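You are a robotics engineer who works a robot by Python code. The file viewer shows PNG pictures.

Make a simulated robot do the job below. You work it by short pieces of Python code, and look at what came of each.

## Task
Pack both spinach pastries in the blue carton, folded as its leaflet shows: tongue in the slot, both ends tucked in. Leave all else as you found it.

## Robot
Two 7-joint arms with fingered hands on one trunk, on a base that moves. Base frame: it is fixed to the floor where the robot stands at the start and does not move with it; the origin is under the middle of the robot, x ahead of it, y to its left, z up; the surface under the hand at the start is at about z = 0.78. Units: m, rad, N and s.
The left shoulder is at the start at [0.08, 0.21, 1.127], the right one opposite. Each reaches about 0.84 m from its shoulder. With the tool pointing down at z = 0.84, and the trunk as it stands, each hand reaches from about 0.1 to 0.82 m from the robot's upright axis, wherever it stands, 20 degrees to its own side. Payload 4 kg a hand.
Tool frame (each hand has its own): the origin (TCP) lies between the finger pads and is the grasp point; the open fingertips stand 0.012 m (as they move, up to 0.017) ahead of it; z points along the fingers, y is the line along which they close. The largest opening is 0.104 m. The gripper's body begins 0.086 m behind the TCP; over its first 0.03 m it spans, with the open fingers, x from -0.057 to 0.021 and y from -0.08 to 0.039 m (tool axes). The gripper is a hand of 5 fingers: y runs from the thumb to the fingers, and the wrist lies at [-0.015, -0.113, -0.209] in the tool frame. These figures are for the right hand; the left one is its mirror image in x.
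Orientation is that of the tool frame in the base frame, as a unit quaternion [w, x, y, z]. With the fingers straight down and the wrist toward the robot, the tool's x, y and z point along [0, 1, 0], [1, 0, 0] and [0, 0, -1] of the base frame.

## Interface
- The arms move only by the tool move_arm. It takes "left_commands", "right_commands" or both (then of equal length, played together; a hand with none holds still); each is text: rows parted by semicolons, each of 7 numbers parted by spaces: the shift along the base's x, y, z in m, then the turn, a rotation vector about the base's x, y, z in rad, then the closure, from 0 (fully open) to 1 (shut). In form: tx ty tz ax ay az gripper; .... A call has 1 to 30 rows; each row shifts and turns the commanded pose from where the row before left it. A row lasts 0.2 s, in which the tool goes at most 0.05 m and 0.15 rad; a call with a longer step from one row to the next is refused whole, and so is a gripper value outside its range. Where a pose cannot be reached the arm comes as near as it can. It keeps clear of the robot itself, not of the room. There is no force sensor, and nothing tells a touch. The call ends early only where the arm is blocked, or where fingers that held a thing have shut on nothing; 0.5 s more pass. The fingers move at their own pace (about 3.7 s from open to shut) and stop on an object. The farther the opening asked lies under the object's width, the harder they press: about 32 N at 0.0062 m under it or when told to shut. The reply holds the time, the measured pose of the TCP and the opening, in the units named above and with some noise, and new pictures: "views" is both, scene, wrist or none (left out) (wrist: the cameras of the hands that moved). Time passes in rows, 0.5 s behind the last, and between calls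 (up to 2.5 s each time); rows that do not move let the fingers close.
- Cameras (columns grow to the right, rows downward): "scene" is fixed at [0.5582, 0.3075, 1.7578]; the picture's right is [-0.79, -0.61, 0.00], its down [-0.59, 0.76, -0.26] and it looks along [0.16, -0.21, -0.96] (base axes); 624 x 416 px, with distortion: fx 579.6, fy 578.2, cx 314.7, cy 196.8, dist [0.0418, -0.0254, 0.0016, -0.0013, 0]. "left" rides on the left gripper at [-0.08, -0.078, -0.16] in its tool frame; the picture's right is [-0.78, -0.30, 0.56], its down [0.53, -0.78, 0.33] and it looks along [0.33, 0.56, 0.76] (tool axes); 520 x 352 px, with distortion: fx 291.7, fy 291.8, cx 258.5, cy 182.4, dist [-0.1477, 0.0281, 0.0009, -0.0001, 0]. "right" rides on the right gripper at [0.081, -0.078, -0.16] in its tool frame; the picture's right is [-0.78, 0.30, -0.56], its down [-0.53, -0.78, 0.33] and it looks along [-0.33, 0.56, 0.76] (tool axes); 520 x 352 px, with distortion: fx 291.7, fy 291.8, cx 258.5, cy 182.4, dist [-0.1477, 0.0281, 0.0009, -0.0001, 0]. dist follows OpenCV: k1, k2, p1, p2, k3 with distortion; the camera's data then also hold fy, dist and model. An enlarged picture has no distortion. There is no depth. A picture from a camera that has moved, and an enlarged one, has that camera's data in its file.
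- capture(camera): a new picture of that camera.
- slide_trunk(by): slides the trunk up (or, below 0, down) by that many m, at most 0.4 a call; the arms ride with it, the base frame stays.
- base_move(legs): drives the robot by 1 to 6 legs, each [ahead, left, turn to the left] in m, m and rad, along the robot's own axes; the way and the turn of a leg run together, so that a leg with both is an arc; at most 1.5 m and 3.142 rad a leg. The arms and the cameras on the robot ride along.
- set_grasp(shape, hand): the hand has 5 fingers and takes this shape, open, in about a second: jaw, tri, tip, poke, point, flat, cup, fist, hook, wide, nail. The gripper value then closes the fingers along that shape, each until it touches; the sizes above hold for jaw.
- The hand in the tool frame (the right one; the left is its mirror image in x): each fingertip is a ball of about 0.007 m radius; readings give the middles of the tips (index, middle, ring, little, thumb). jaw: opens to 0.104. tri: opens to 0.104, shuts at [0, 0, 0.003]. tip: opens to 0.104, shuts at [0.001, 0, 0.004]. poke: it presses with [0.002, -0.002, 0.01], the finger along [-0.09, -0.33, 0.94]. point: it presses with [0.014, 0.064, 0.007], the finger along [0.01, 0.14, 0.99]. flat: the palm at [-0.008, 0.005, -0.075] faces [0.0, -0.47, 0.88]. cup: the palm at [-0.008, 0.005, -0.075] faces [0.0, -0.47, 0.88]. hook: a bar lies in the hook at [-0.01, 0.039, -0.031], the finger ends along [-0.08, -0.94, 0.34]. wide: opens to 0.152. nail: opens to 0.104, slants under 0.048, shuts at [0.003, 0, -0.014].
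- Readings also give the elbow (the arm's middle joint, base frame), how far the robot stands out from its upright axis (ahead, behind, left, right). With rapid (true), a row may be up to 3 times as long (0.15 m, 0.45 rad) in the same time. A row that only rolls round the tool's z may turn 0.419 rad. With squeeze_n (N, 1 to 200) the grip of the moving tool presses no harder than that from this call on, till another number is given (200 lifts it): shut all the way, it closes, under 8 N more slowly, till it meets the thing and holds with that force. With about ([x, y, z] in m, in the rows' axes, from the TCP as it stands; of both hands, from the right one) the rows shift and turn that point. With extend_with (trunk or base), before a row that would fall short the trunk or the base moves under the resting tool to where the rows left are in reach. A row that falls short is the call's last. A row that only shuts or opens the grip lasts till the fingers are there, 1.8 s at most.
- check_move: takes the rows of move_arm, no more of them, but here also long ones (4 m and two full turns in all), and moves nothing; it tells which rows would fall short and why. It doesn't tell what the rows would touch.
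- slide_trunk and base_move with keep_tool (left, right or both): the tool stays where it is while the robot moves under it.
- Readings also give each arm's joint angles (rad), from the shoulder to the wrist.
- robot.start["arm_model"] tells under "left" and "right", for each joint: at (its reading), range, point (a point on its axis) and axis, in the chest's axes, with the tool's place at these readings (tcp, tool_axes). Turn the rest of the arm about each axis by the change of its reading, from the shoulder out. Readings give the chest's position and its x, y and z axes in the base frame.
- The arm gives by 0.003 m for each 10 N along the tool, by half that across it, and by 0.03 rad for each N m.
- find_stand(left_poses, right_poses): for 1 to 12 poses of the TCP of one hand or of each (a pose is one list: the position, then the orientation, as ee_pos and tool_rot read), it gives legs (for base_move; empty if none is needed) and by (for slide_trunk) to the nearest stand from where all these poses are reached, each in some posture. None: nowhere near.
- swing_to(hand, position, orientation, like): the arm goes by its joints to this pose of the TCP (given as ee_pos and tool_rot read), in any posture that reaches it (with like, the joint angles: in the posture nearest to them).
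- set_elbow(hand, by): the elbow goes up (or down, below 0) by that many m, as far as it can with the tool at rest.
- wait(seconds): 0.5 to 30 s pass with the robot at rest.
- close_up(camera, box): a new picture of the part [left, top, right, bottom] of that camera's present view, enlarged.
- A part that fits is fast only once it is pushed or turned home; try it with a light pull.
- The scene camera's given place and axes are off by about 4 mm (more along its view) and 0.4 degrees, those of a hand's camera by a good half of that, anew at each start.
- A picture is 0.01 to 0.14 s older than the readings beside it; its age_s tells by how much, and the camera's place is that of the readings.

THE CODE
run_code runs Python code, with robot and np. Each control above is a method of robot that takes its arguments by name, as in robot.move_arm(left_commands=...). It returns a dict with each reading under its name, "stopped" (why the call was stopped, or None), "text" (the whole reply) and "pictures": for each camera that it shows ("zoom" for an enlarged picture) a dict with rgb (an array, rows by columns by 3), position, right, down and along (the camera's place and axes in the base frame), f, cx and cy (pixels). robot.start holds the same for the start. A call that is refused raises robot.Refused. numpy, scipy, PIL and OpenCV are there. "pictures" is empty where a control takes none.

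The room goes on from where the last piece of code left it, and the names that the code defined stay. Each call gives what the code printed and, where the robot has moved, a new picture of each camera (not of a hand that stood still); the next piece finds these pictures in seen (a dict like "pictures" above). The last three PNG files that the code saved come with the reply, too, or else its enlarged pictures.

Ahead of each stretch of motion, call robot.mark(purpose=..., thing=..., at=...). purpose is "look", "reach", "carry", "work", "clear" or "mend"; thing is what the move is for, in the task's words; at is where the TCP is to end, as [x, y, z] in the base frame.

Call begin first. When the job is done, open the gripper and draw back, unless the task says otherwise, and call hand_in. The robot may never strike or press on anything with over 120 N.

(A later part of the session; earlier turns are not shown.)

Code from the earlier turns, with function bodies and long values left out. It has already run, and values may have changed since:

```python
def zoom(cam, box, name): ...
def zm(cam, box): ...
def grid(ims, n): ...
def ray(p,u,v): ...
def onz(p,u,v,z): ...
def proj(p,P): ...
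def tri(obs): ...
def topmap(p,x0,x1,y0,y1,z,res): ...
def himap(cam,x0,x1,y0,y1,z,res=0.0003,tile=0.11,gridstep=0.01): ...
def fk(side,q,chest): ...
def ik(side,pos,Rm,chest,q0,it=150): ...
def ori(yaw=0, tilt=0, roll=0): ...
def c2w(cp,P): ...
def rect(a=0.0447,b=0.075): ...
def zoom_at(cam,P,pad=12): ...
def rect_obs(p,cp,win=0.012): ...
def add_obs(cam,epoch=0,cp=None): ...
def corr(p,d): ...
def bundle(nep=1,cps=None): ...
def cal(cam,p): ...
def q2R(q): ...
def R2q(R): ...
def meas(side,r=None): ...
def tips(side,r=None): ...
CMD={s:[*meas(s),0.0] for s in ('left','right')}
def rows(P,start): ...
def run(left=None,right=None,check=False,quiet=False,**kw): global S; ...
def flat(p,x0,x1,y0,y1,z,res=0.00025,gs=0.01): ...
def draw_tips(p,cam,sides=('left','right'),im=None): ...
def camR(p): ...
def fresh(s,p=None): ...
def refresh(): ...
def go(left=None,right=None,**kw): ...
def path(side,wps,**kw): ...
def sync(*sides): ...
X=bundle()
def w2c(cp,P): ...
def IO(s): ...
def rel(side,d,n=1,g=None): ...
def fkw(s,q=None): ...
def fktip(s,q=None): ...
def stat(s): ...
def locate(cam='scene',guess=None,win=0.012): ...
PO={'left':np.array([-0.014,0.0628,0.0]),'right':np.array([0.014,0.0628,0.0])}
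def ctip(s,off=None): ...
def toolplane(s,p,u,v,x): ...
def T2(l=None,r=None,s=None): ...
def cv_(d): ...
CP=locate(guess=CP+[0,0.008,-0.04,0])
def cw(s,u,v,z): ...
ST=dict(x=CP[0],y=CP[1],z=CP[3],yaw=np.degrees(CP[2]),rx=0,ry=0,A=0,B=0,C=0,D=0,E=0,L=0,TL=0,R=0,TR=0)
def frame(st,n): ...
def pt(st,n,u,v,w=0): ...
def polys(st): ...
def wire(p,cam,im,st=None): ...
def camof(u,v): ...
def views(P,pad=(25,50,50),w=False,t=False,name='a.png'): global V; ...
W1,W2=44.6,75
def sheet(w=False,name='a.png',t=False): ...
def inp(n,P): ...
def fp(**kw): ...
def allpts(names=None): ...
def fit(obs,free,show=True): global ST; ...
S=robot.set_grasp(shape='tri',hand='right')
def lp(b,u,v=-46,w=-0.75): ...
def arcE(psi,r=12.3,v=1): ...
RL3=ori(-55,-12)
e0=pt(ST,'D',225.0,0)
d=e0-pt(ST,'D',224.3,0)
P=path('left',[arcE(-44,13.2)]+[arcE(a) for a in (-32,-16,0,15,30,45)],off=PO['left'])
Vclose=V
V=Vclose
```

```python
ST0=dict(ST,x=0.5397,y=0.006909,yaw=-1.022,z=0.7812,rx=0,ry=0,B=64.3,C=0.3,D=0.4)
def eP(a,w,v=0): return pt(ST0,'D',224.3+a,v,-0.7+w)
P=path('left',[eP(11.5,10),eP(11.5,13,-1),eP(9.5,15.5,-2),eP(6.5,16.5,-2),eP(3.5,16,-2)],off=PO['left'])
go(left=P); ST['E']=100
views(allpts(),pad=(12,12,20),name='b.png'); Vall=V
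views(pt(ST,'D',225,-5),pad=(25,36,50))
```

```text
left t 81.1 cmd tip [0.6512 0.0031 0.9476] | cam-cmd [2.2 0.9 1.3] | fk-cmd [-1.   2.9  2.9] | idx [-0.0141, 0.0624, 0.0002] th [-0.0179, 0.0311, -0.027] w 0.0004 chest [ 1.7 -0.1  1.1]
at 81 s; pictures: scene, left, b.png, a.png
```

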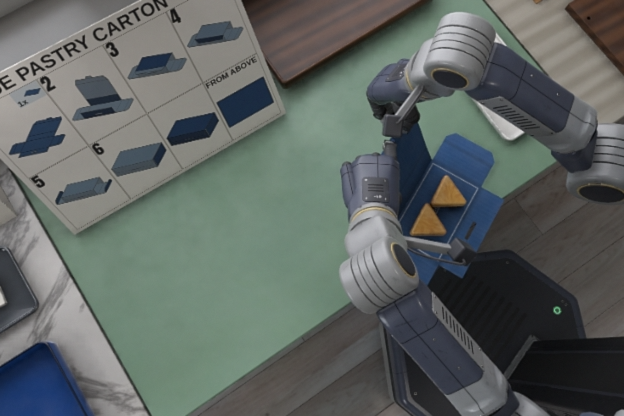

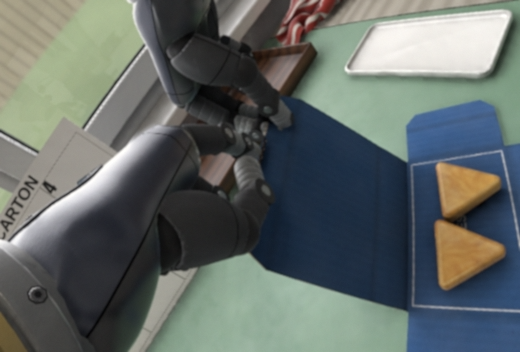

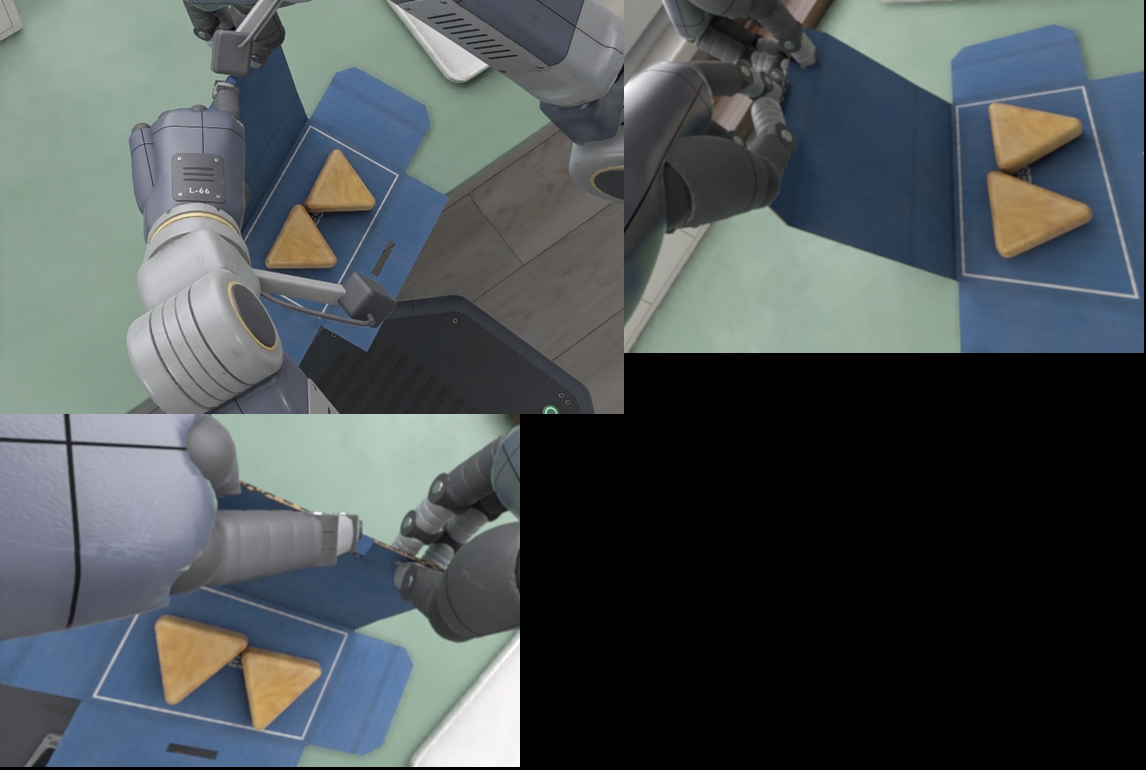

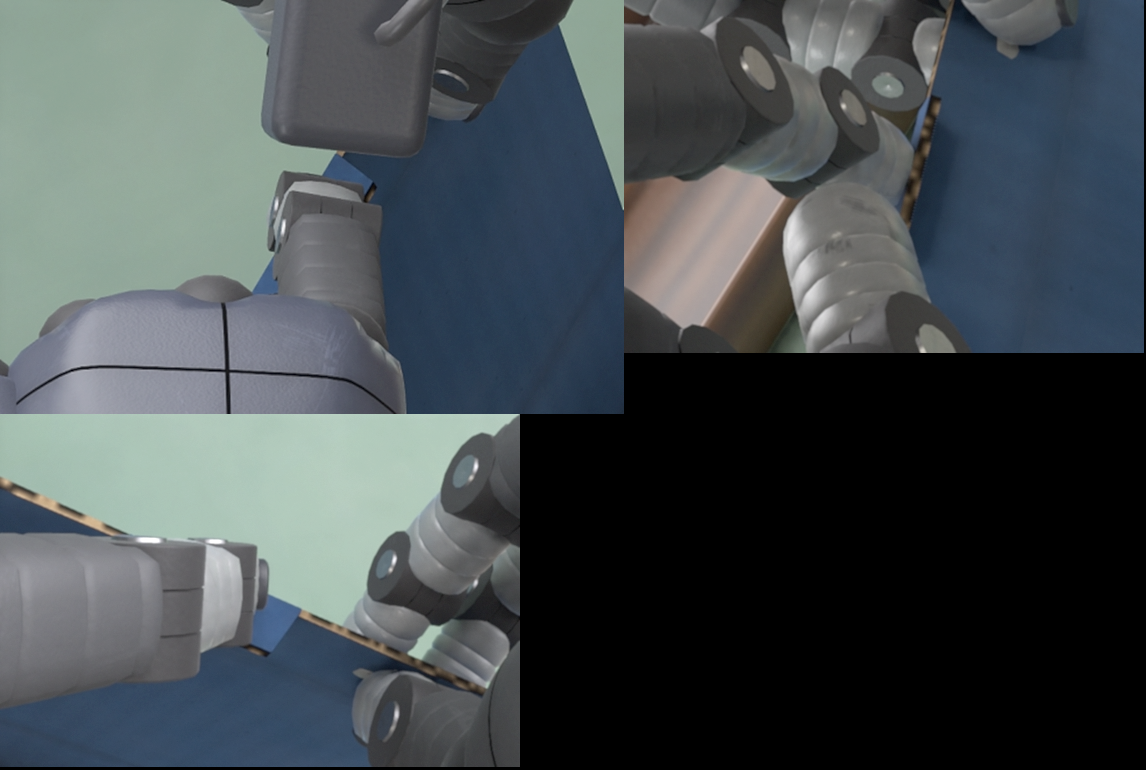

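```python
Vclose=V; V=Vall
fit([('base',W1,-W2,311,127),('base',-W1,-W2,398,176),('base',-W1,W2,321,316),('A',-93.4,80,366,351),('A',-93.4,-80,447,196),('TR',36.3,-147,356,67),
('base',W1,-W2,957,107),('base',W1,W2,963,274),('base',-W1,-W2,1085,88),('base',-W1,W2,1137,296),('C',198.3,80,788,225),('C',198.3,-80,822,31),
('base',W1,-W2,348,634),('base',-W1,W2,94,696),('base',-W1,-W2,301,738)],['x','y','z','yaw','rx','ry','B','C'],show=False)
V=Vclose
fit([('E',235.3,-12,377,187),('D',224.3,-16.2,341,158),('E',235.3,-12,941,99),('E',235.3,-12,268,657),('D',224.3,-16.2,300,617)],['D','E'])
print(inp('D',tips('left')[[0,4]]),inp('E',tips('left')[0]),inp('D',tips('right')[[0,1,4]]),S['right_fingertips'])
```

```text
x=0.5359(0.00033)  y=-0.01172(0.00058)  z=0.7802(0.0014)  yaw=7.1(0.16)  rx=-0.07741(0.29)  ry=-2.164(0.65)  B=63.23(57)  C=-0.5015(82) | res mm [1.3 0.9 1.2 0.7 2.  0.8 1.1 0.7 1.4 0.7 1.5 2.2 0.9 0.3 0.7] cam [ 0.2  0.8  1.9 -3.4 -1.2  1.5 -0.6  0.3  1.2  0.6  0.5  0.1]
D=7.023(1.3)  E=76.86(6) | res mm [0.8 1.5 0.1 0.4 0.4] cam [ 0.2  0.4  0.1 -0.6  0.3  0.1  0.4  0.7 -0.2 -0.7  0.4 -0.1]
[[231.6   0.9   4. ]
 [244.4  30.8  29.9]] [230.5   0.9  -6.7] [[211.3 -33.8  -4.4]
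 [211.1 -54.1  -3.6]
 [213.9 -41.8   6.4]] [[0.0088, 0.0051, 0.0027], [-0.0115, 0.0068, 0.002], [-0.0251, -0.005, -0.0648], [-0.0365, -0.0051, -0.0701], [-0.0004, -0.0048, 0.0005]]
at 81 s; pictures: b.png
```

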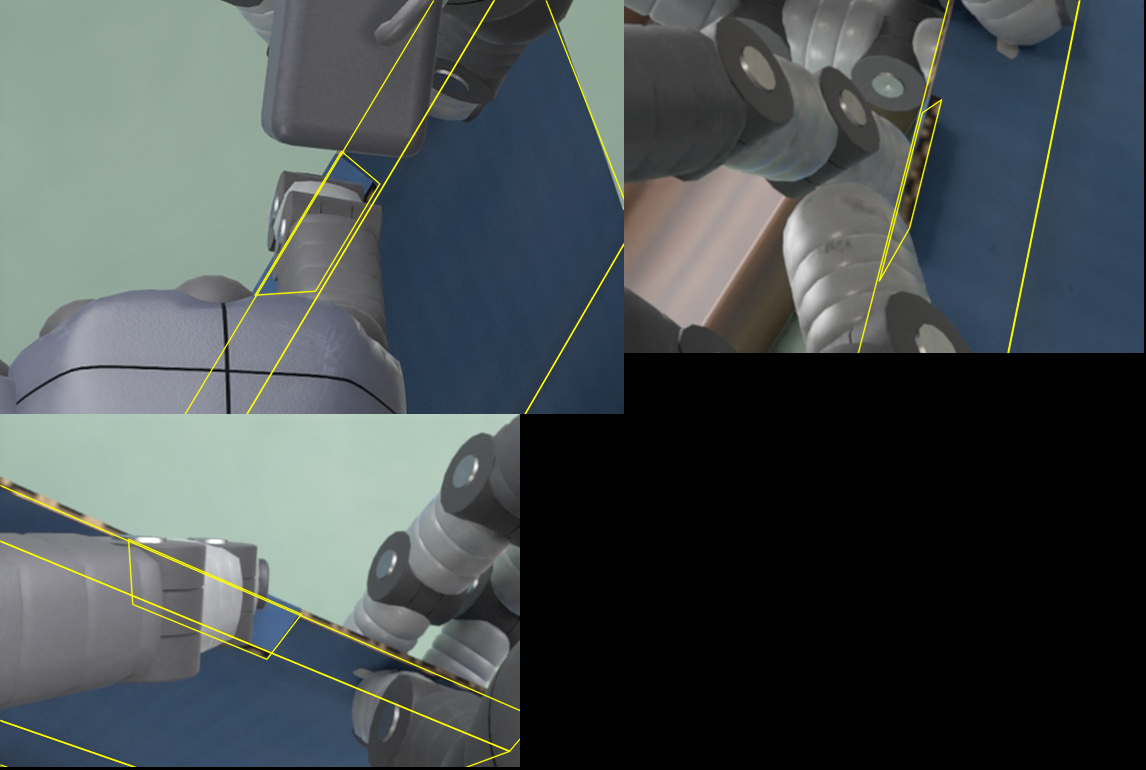

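```python
ST0=dict(ST); print(inp('D',ctip('left')))
P=path('left',[eP(9.5,5.5),eP(10,8),eP(8.5,10.3),eP(5.5,11),eP(2.5,11.2),eP(-1,11.2)],off=PO['left'])
go(left=P); ST['E']=120
views(pt(ST,'D',225,-5),pad=(25,36,50))
```

```text
[230.    0.    5.5]
left t 82.8 cmd tip [0.6434 0.0024 0.9425] | cam-cmd [-0.4  1.9  0.1] | fk-cmd [-3.1  2.7  1.7] | idx [-0.0149, 0.0617, 0.0003] th [-0.0179, 0.0311, -0.027] w 0.0004 chest [ 1.6 -0.1  1.1]
at 83 s; pictures: scene, left, a.png
```

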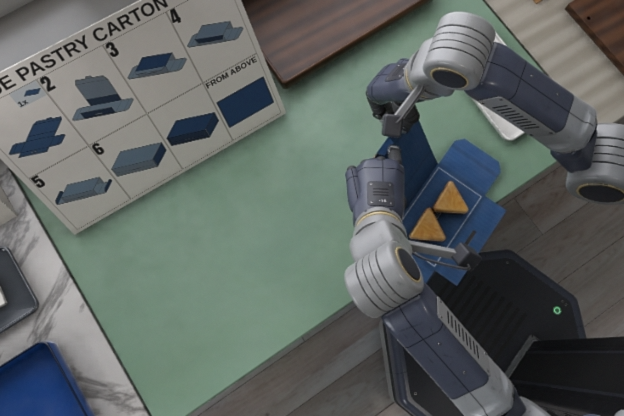

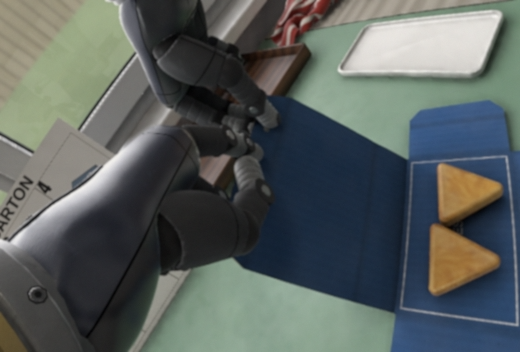

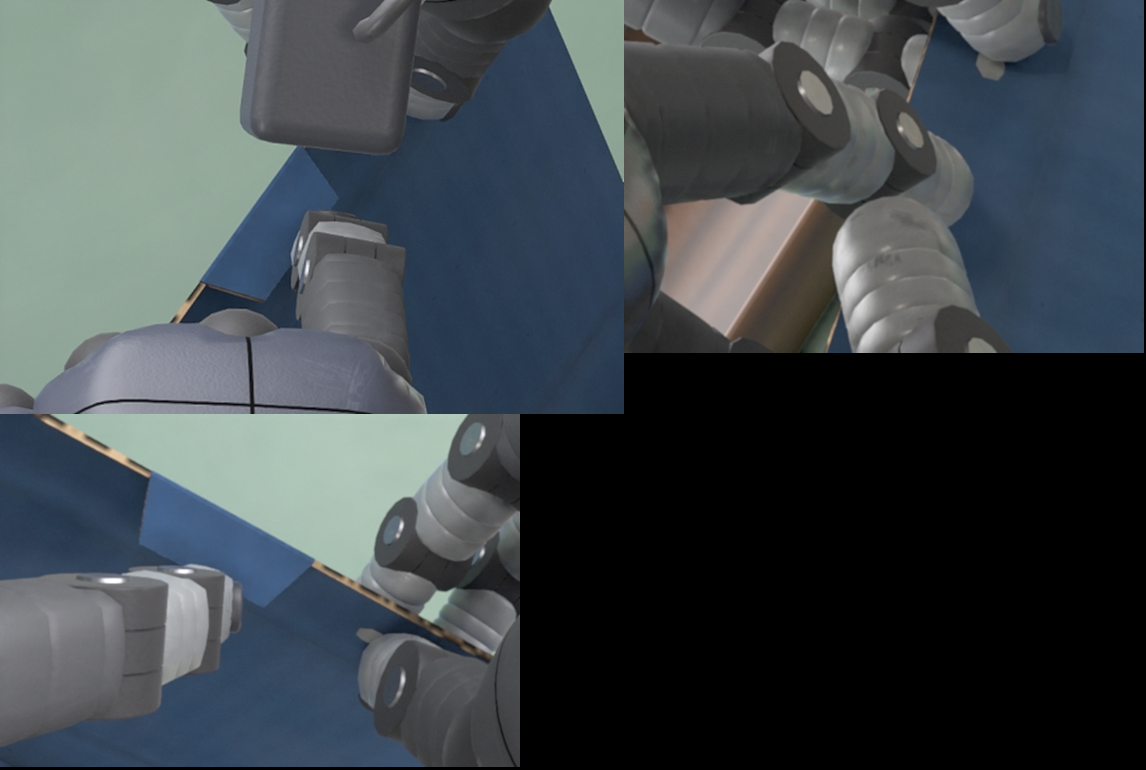

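```python
Vclose=V
def relocate():
    global CP
    cp=locate(guess=np.array([ST['x'],ST['y'],np.radians(ST['yaw']),0.7812])); CP=cp
    ST.update(x=cp[0],y=cp[1],yaw=np.degrees(cp[2]),z=0.7812,rx=0,ry=0)
ST.update(x=0.531,y=-0.008,yaw=4); relocate()
V=Vclose
fit([('E',235.3,-12,-1.4,337,199),('E',235.3,12,-1.4,264,301),('E',224.3,16.2,-1.4,203,284),('E',235.3,-12,-1.4,265,607),('E',235.3,12,-1.4,140,543),('D',224.3,-16.2,313,565),('D',224.3,16.2,150,478)],['B','E'])
print(inp('D',tips('left')[[0,4]]),inp('E',tips('left')[0]),inp('D',tips('right')[[0,1,4]]),S['right_fingertips'],inp('D',ctip('left')))
```

```text
locate scene [ 0.5298 -0.0059  0.0351  0.7812] 6 1.08
B=61.33(0.19)  E=145.6(4.9) | res mm [2.8 3.3 4.8 1.3 0.9 1.1 1. ] cam [ 0.   0.   0.   0.   0.   0.   2.7  3.1  2.3 -3.   3.4  0.3]
[[225.2   6.2  19.4]
 [235.8  34.3  47.5]] [234.9   6.2 -17.8] [[217.7 -29.5  -3.2]
 [217.8 -48.4  -3.2]
 [219.5 -36.9   7.9]] [[0.0074, 0.006, 0.0024], [-0.0115, 0.0068, 0.002], [-0.0251, -0.005, -0.0648], [-0.0365, -0.0051, -0.0701], [-0.0004, -0.0048, 0.0005]] [226.2   3.9  18. ]
at 83 s; pictures: b.png
```

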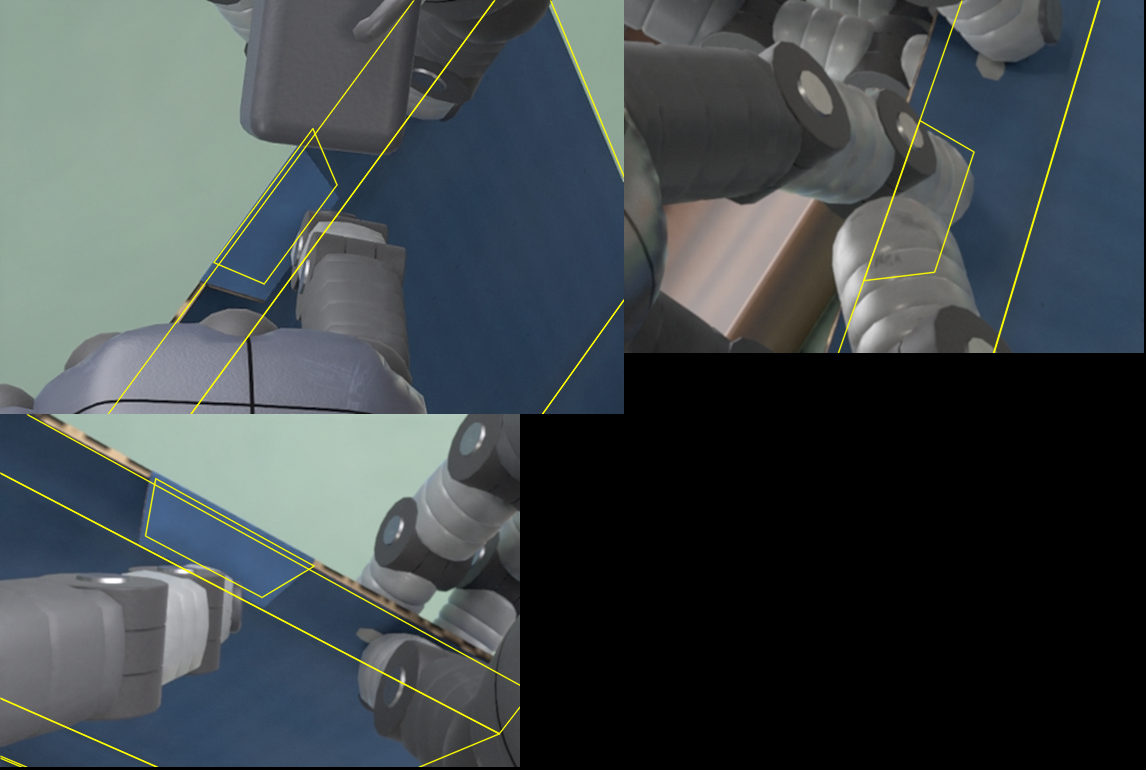

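```python
def T3(*pts):
    obs=[]
    for u,v in pts:
        c,a,b=camof(u,v); obs.append((cal(c,V[c]),a,b))
    Xb,e=tri(obs); print(Xb,(np.array(e)*1e3).round(1)); return Xb
views(pt(ST0,'D',225,-5),pad=(25,36,50)); Vclose=V
a1=T3((337,199),(265,607)); a2=T3((264,299),(140,543)); h1=T3((203,283),(153,474)); h2=T3((303,150),(315,561))
d=(a1+a2-h1-h2)/2; print(d,np.linalg.norm(d),np.degrees(np.arctan2(d[2],d[0])),tips('left')[0])
views(allpts(),pad=(12,12,20))
```

```text
[ 0.6521 -0.0106  0.9279] [1. 1.]
[0.6504 0.0165 0.9368] [1.1 1.1]
[0.661  0.0211 0.9383] [1.2 1.2]
[ 0.663  -0.0131  0.932 ] [1.6 1.6]
[-0.0108 -0.0011 -0.0028] 0.011183658910430534 -165.29572952445116 [0.643  0.0043 0.9427]
at 83 s; pictures: a.png
```

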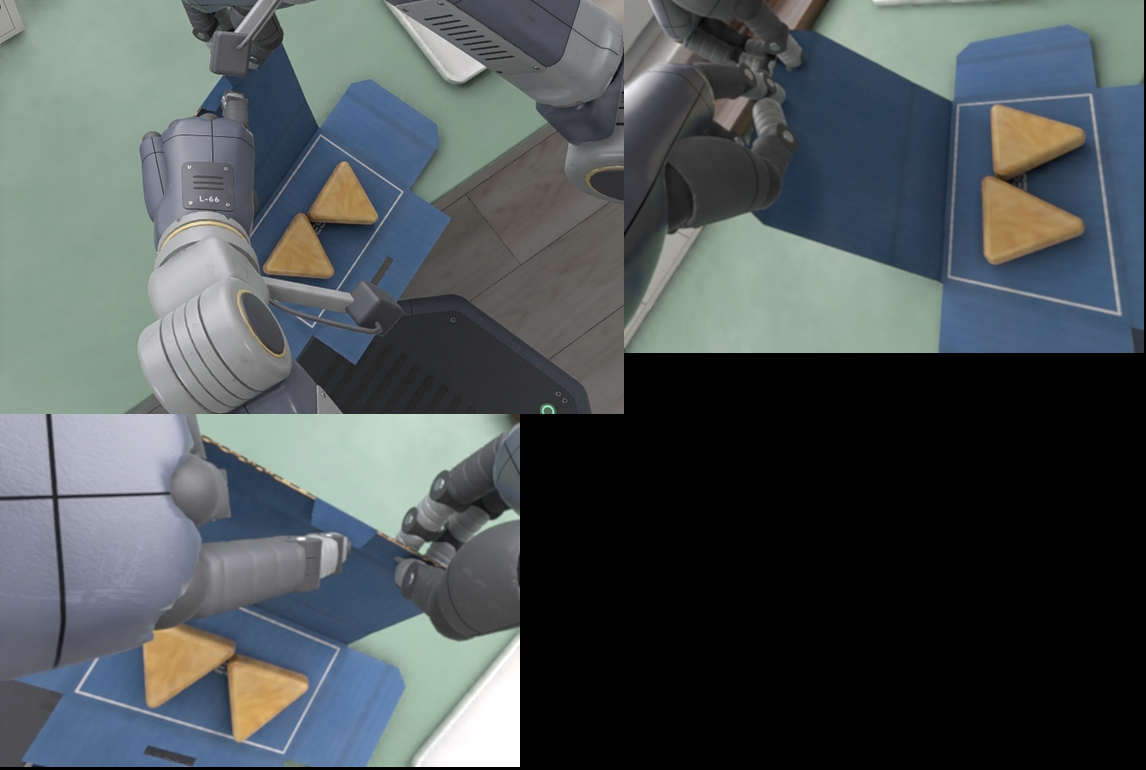

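```python
ST.update(B=63,C=-1,D=3,E=110)
fit([('base',W1,-W2,322,137),('base',-W1,-W2,403,193),('base',-W1,W2,313,326),('A',-93.4,80,356,363),('A',-93.4,-80,450,216),('TR',36.3,-147,372,79),
('base',W1,-W2,958,104),('base',W1,W2,950,277),('base',-W1,-W2,1092,95),('base',-W1,W2,1120,313),('C',198.3,80,761,222),('C',198.3,-80,807,30),('B',95.9,80,893,263),
('base',W1,-W2,339,650),('base',-W1,W2,77,691),('base',-W1,-W2,284,752),('D',224.3,16.2,314,500),('D',224.3,-16.2,376,534)],['x','y','z','yaw','rx','ry','B','C','D'],show=True)
print(inp('D',tips('left')[[0,4]]),inp('D',tips('right')[[0,1,4]]),inp('D',ctip('left')))
views(pt(ST,'D',225,0,8),pad=(12,29,29))
```

```text
x=0.5283(0.00033)  y=-0.00537(0.00056)  z=0.7824(0.0014)  yaw=2.819(0.16)  rx=-1.595(0.22)  ry=-6.222(0.62)  B=55.91(1.6)  C=-4.125(2.2)  D=15.97(3.9) | res mm [2.3 1.3 0.9 1.  2.4 0.8 1.6 1.1 1.3 0.8 2.2 3.9 1.6 0.3 0.4 0.6 0.4 0.5] cam [ 0.6  0.6  2.9 -2.5 -0.6 -2.6 -0.2  1.5  0.7 -0.7  0.1 -0.4]
[[222.4  -0.1  17.2]
 [236.8  27.7  43.9]] [[211.5 -35.5  -4.4]
 [211.1 -54.5  -4.3]
 [214.3 -42.9   6.5]] [223.2  -2.4  15.7]
at 83 s; pictures: b.png, a.png
```

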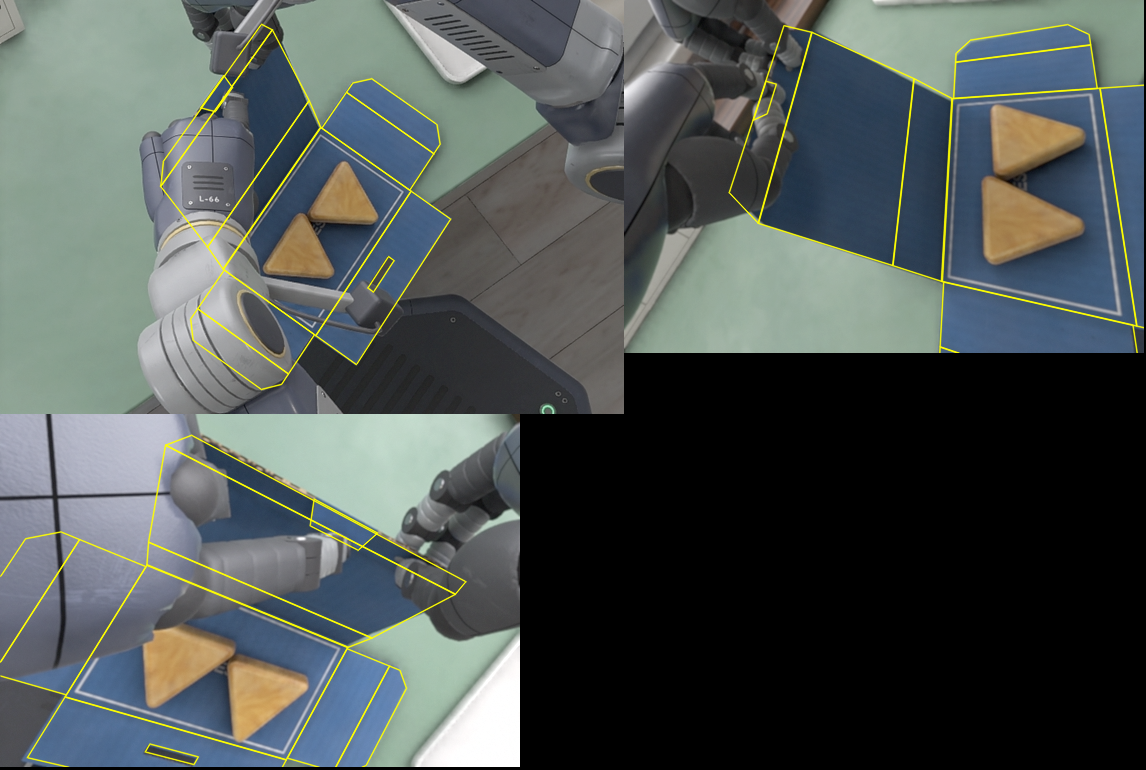

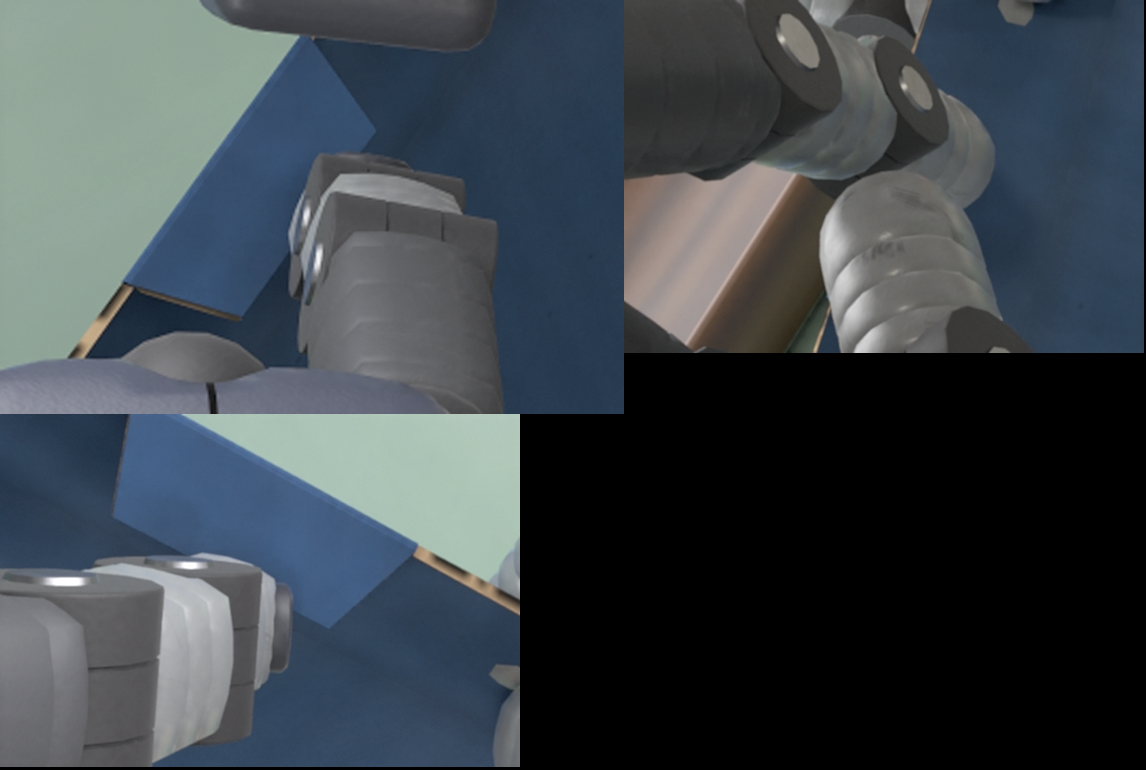

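```python
ST0=dict(ST); sh=np.array([0.02,0.008,0])
pts=[eP(-3.5,15,-2),eP(-5.5,13,-2),eP(-6.5,11.5,-2),eP(-7,10.5,-2),eP(-7.3,9.5,-2),eP(-7.6,8.5,-2),eP(-8,7.5,-2)]
fr=[0,0,0.15,0.4,0.65,0.88,1]
PL=path('left',[p+sh*f for p,f in zip(pts,fr)],off=PO['left']); p0=CMD['right'][0]
PR=path('right',[p0+sh*f for f in fr])
go(left=PL,right=PR); ST['x']+=sh[0]; ST['y']+=sh[1]; ST['E']=140
views(allpts(),pad=(12,12,20),name='b.png'); Vall=V
views(pt(ST,'D',222,0,3),pad=(16,32,36))
```

```text
left t 84.7 cmd tip [0.672  0.0101 0.9351] | cam-cmd [1.3 2.5 0.8] | fk-cmd [-4.2  2.5  1.4] | idx [-0.0137, 0.0638, -0.001] th [-0.0179, 0.0311, -0.027] w 0.0004 chest [1.8 0.  1.1]
right t 84.7 cmd tip [ 0.6819 -0.0188  0.929 ] | cam-cmd [-1.  -1.9 -1. ] | fk-cmd [-3.1 -3.3 -0.7] | idx [0.01, 0.0071, 0.0034] th [0.0012, -0.0043, -0.0004] w 0.0049 chest [1.8 0.  1.1]
at 85 s; pictures: scene, right, left, b.png, a.png
```

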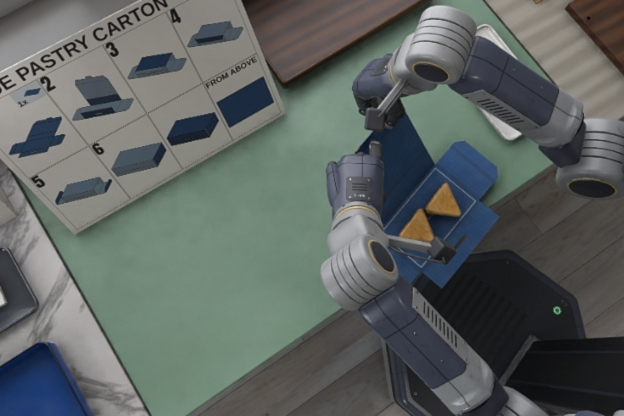

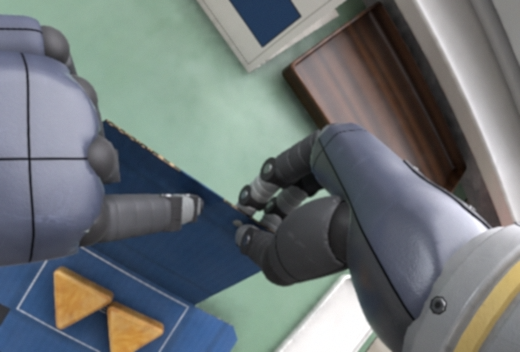

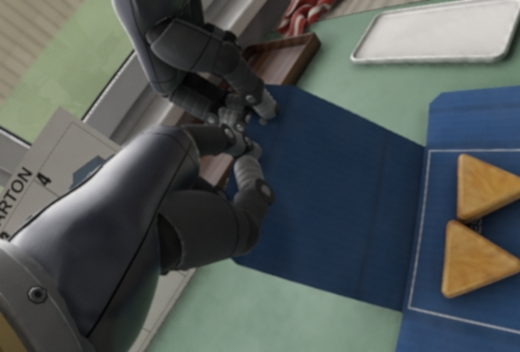

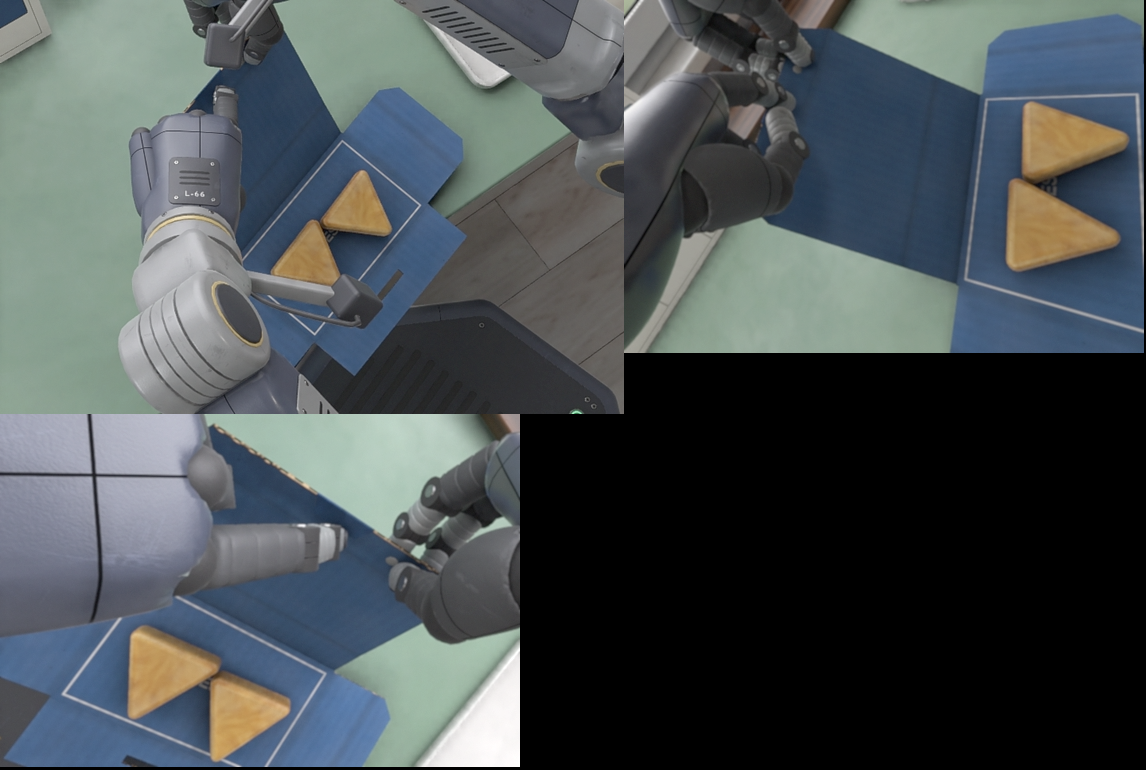

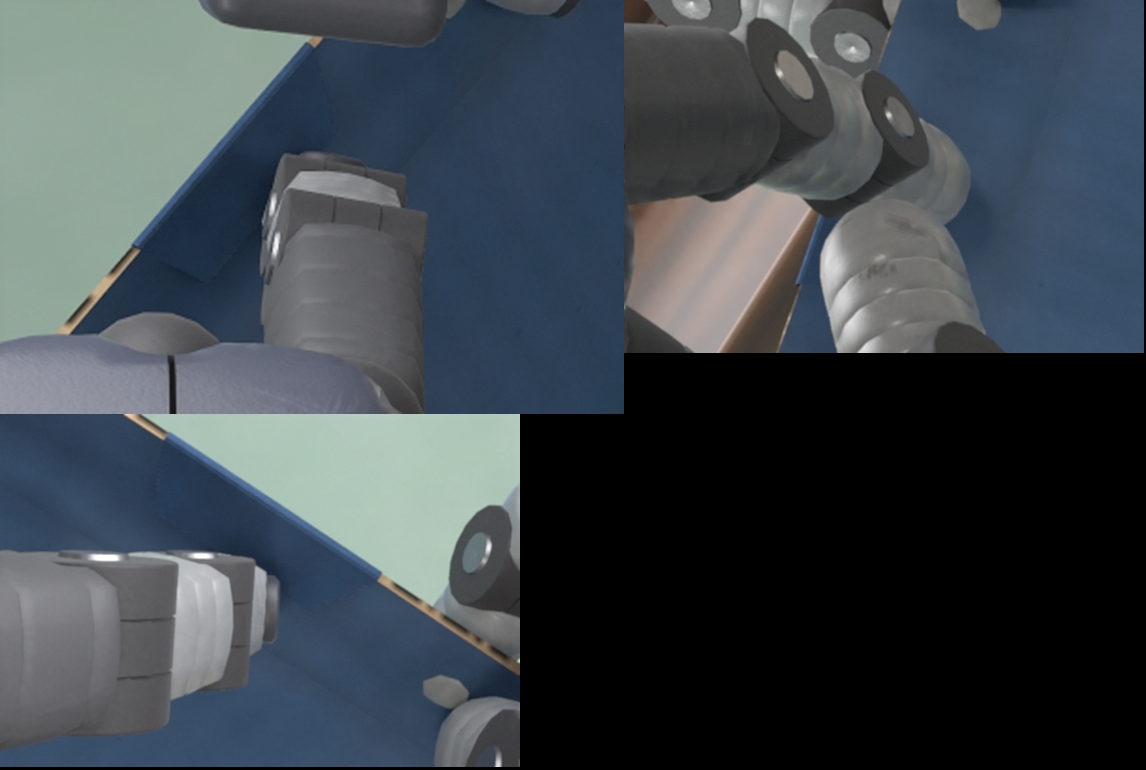

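```python
P=path('left',[eP(-7,13,-2)+sh,eP(-3,22,0)+sh,eP(0,32,10)+sh,eP(-5,48,40)+sh],off=PO['left'])
robot.mark(purpose='clear',thing='tongue of the blue carton',at=P[-1][0].tolist())
go(left=P); ST['E']=95
views(allpts(),pad=(12,12,20),name='b.png'); Vall=V
views(pt(ST,'D',222,0,3),pad=(16,36,40))
```

```text
left t 86.0 cmd tip [0.6315 0.0509 0.9468] | cam-cmd [ 0.8  0.6 -0.7] | fk-cmd [-3.1  1.  -0.2] | idx [-0.014, 0.063, 0.0001] th [-0.0179, 0.0311, -0.027] w 0.0004 chest [1.4 0.8 1.5]
at 86 s; pictures: scene, left, b.png, a.png
```

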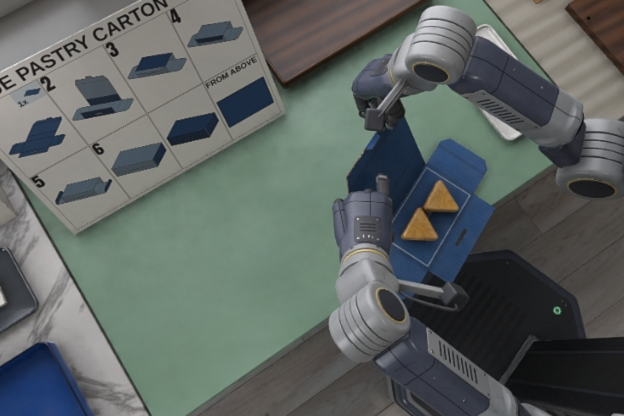

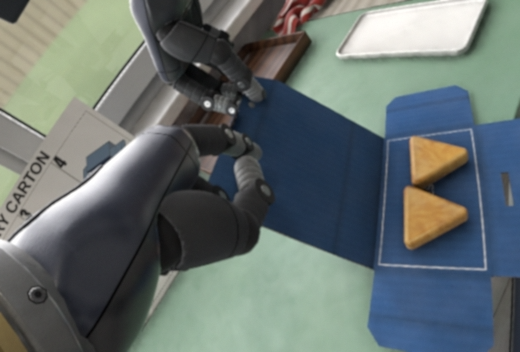

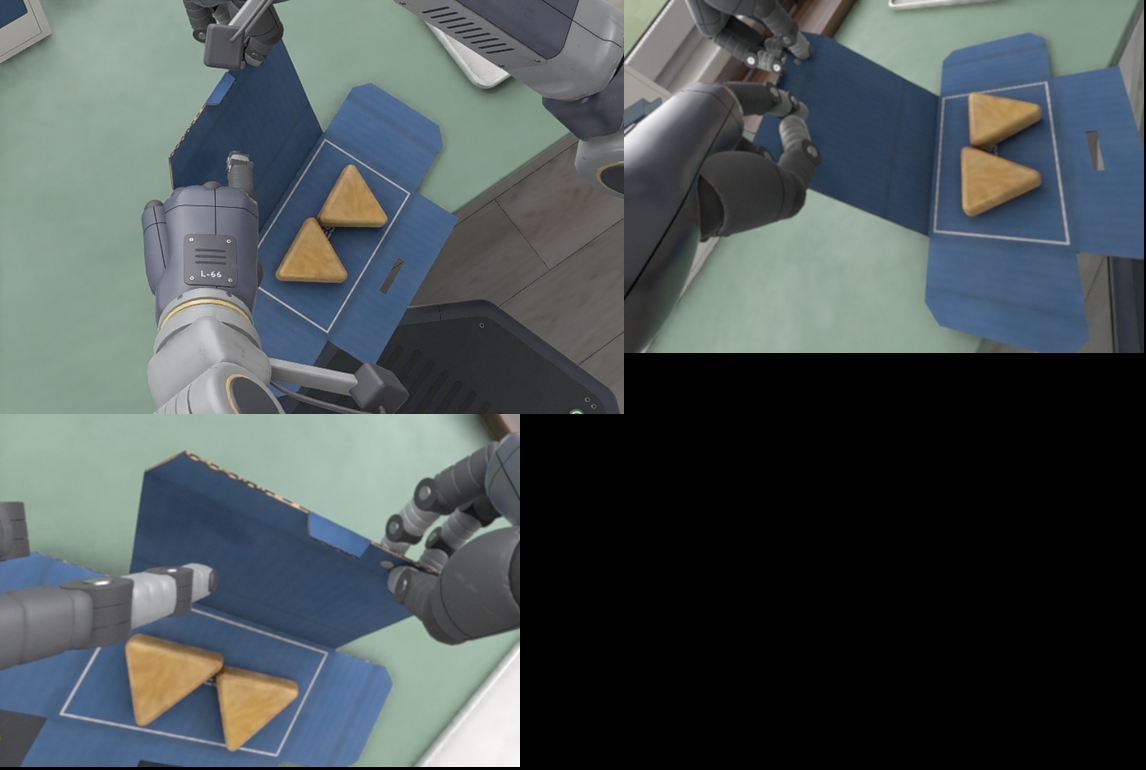

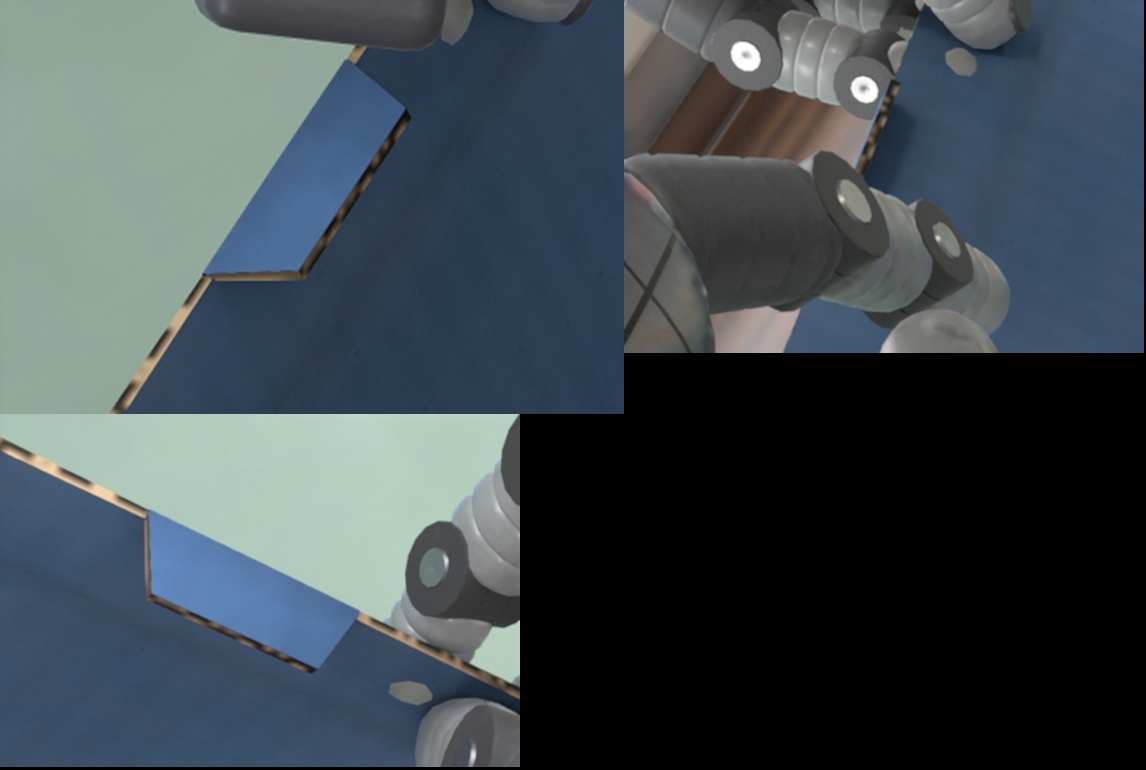

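```python
Vclose=V; V=Vall
fit([('base',W1,-W2,326,140),('base',-W1,-W2,410,194),('base',-W1,W2,328,332),('A',-93.4,80,375,364),('A',-93.4,-80,458,217),('TR',36.3,-147,373,83),('D',224.3,68.4,171,159),
('base',W1,-W2,943,98),('base',W1,W2,935,231),('base',-W1,-W2,1047,83),('base',-W1,W2,1069,243),('C',198.3,-80,823,34),('B',95.9,80,896,222),('A',-93.4,-80,1120,67),
('base',W1,-W2,327,653),('base',-W1,W2,62,713),('base',-W1,-W2,277,755),('D',224.3,16.2,308,514),('D',224.3,-16.2,371,543),('D',224.3,68.4,184,454),('C',198.3,80,145,472)],['x','y','z','yaw','rx','ry','B','C','D'],show=False)
V=Vclose; ST['E']=80
fit([('E',235.3,-12,410,118),('E',235.3,12,304,280),('D',224.3,16.2,214,281),('E',235.3,-12,900,84),('E',235.3,-12,313,674),('E',235.3,12,146,601),('D',224.3,16.2,143,520),('D',224.3,-16.2,356,619)],['D','E'])
print(inp('D',tips('right')[[0,1,4]]),S['right_fingertips'], 'lip dir',ST['B']+ST['C']+ST['D']-ST['ry'])
```

```text
x=0.5422(0.00029)  y=0.005762(0.00054)  z=0.7881(0.0014)  yaw=5.043(0.12)  rx=2.186(0.19)  ry=-4.458(0.43)  B=69.7(1.4)  C=-20.08(2.1)  D=5.977(2.1) | res mm [0.9 1.2 0.8 3.  1.3 1.  0.2 0.3 1.1 0.8 1.3 1.  2.6 0.4 0.3 0.1 0.2 0.3 0.3 0.2 0.6] cam [ 1.3 -1.9  3.2 -3.3  3.   0.2 -0.3  1.3  1.2  2.8  2.5 -2.1]
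D=4.918(1.2)  E=88.72(4.4) | res mm [0.  0.1 0.2 0.2 0.2 0.3 0.1 0.3] cam [ 1.5  0.3  0.2 -0.6  2.4  0.6  0.5  0.4  0.6 -0.5  0.6  0.2]
[[215.4 -30.4  -2.4]
 [215.7 -54.4  -4.1]
 [214.8 -42.3   7.2]] [[0.0127, 0.0026, 0.0017], [-0.0109, 0.007, 0.0016], [-0.0251, -0.005, -0.0648], [-0.0365, -0.0051, -0.0701], [-0.0002, -0.0055, 0.0008]] lip dir 58.991667274205604
at 86 s; pictures: b.png
```

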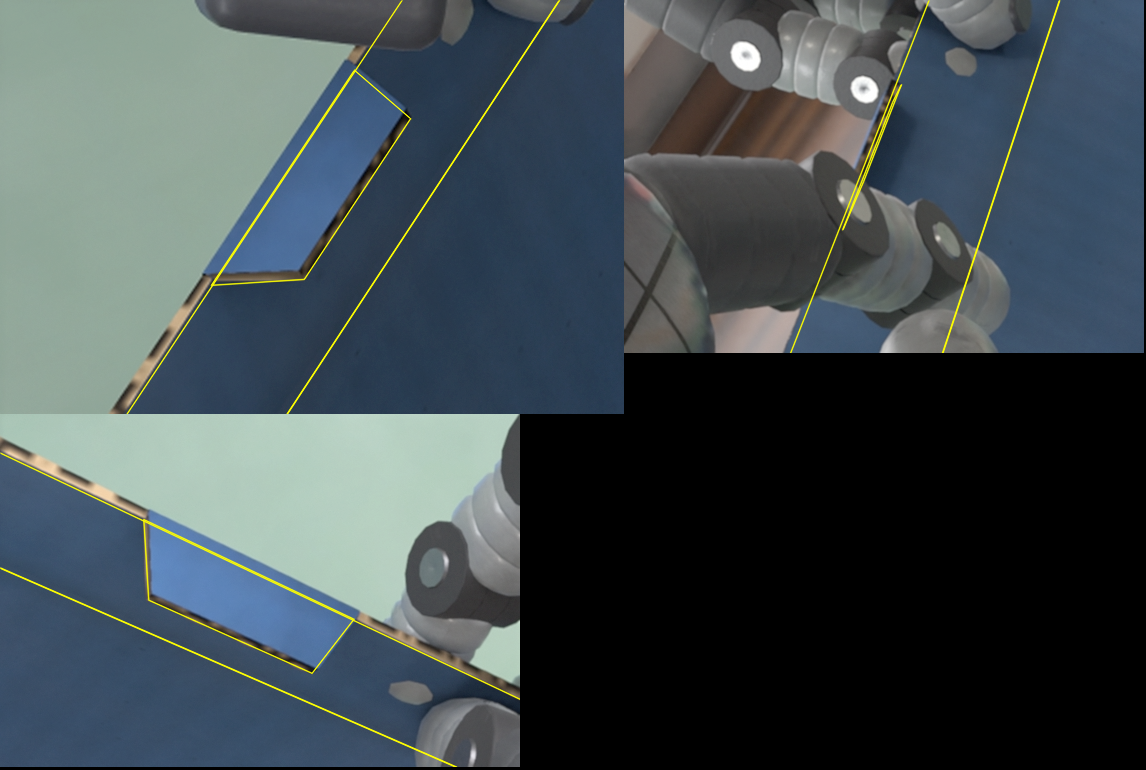

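```python
pin=inp('D',CMD['right'][0]); print(pin)
ST1=dict(ST,x=0.568,y=0.013,yaw=-17,z=0.7812,rx=0,ry=0,B=ST['B']+2)
tgt=pt(ST1,'D',*pin); print(CMD['right'][0],tgt)
RR=ori(-21,24)
PR=path('right',[(tgt,RR,None,0.006)])
RL4=ori(-70,5); hl=pt(ST1,'base',10,100,7)
PL=path('left',[(ctip('left')+[-0.02,0.04,-0.02],None,None,0.025),(hl+[0,0.005,0.03],RL4,None,0.025),(hl+[0,0,0.012],None,None,0.01)],off=PO['left'])
r=run(left=PL,right=PR,check=True)
if 'every row is in reach' in r['text']:
    robot.mark(purpose='carry',thing='blue carton',at=tgt.tolist())
    go(left=PL,right=PR,squeeze_n=18); ST=ST1
    views(allpts(),pad=(12,12,20))
```

```text
[218.  -41.    1.7]
[ 0.6765 -0.0288  0.9348] [ 0.6869 -0.0662  0.9221]
every row is in reach
left fingertips at the last pose, as now bent (base frame): [[0.607, 0.107, 0.8], [0.606, 0.176, 0.864], [0.62, 0.183, 0.869], [0.631, 0.187, 0.873], [0.593, 0.133, 0.83]]
right fingertips at the last pose, as now bent (base frame): [[0.693, -0.057, 0.917], [0.687, -0.081, 0.915], [0.698, -0.1, 0.981], [0.695, -0.112, 0.986], [0.681, -0.065, 0.922]]
left t 88.2 cmd tip [0.6069 0.1055 0.8001] | cam-cmd [0.4 1.3 0.3] | fk-cmd [-2.7  2.   1.1] | idx [-0.014, 0.063, 0.0001] th [-0.0179, 0.0311, -0.027] w 0.0004 chest [1.2 0.2 0.9]
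right t 88.2 cmd tip [ 0.694  -0.0616  0.9161] | cam-cmd [-1.  -1.9 -2.2] | fk-cmd [-2.5 -1.3 -0.1] | idx [0.0069, 0.007, 0.0035] th [-0.0008, -0.0048, 0.0015] w 0.0049 chest [1.2 0.2 0.9]
at 88 s; pictures: scene, right, left, a.png
```

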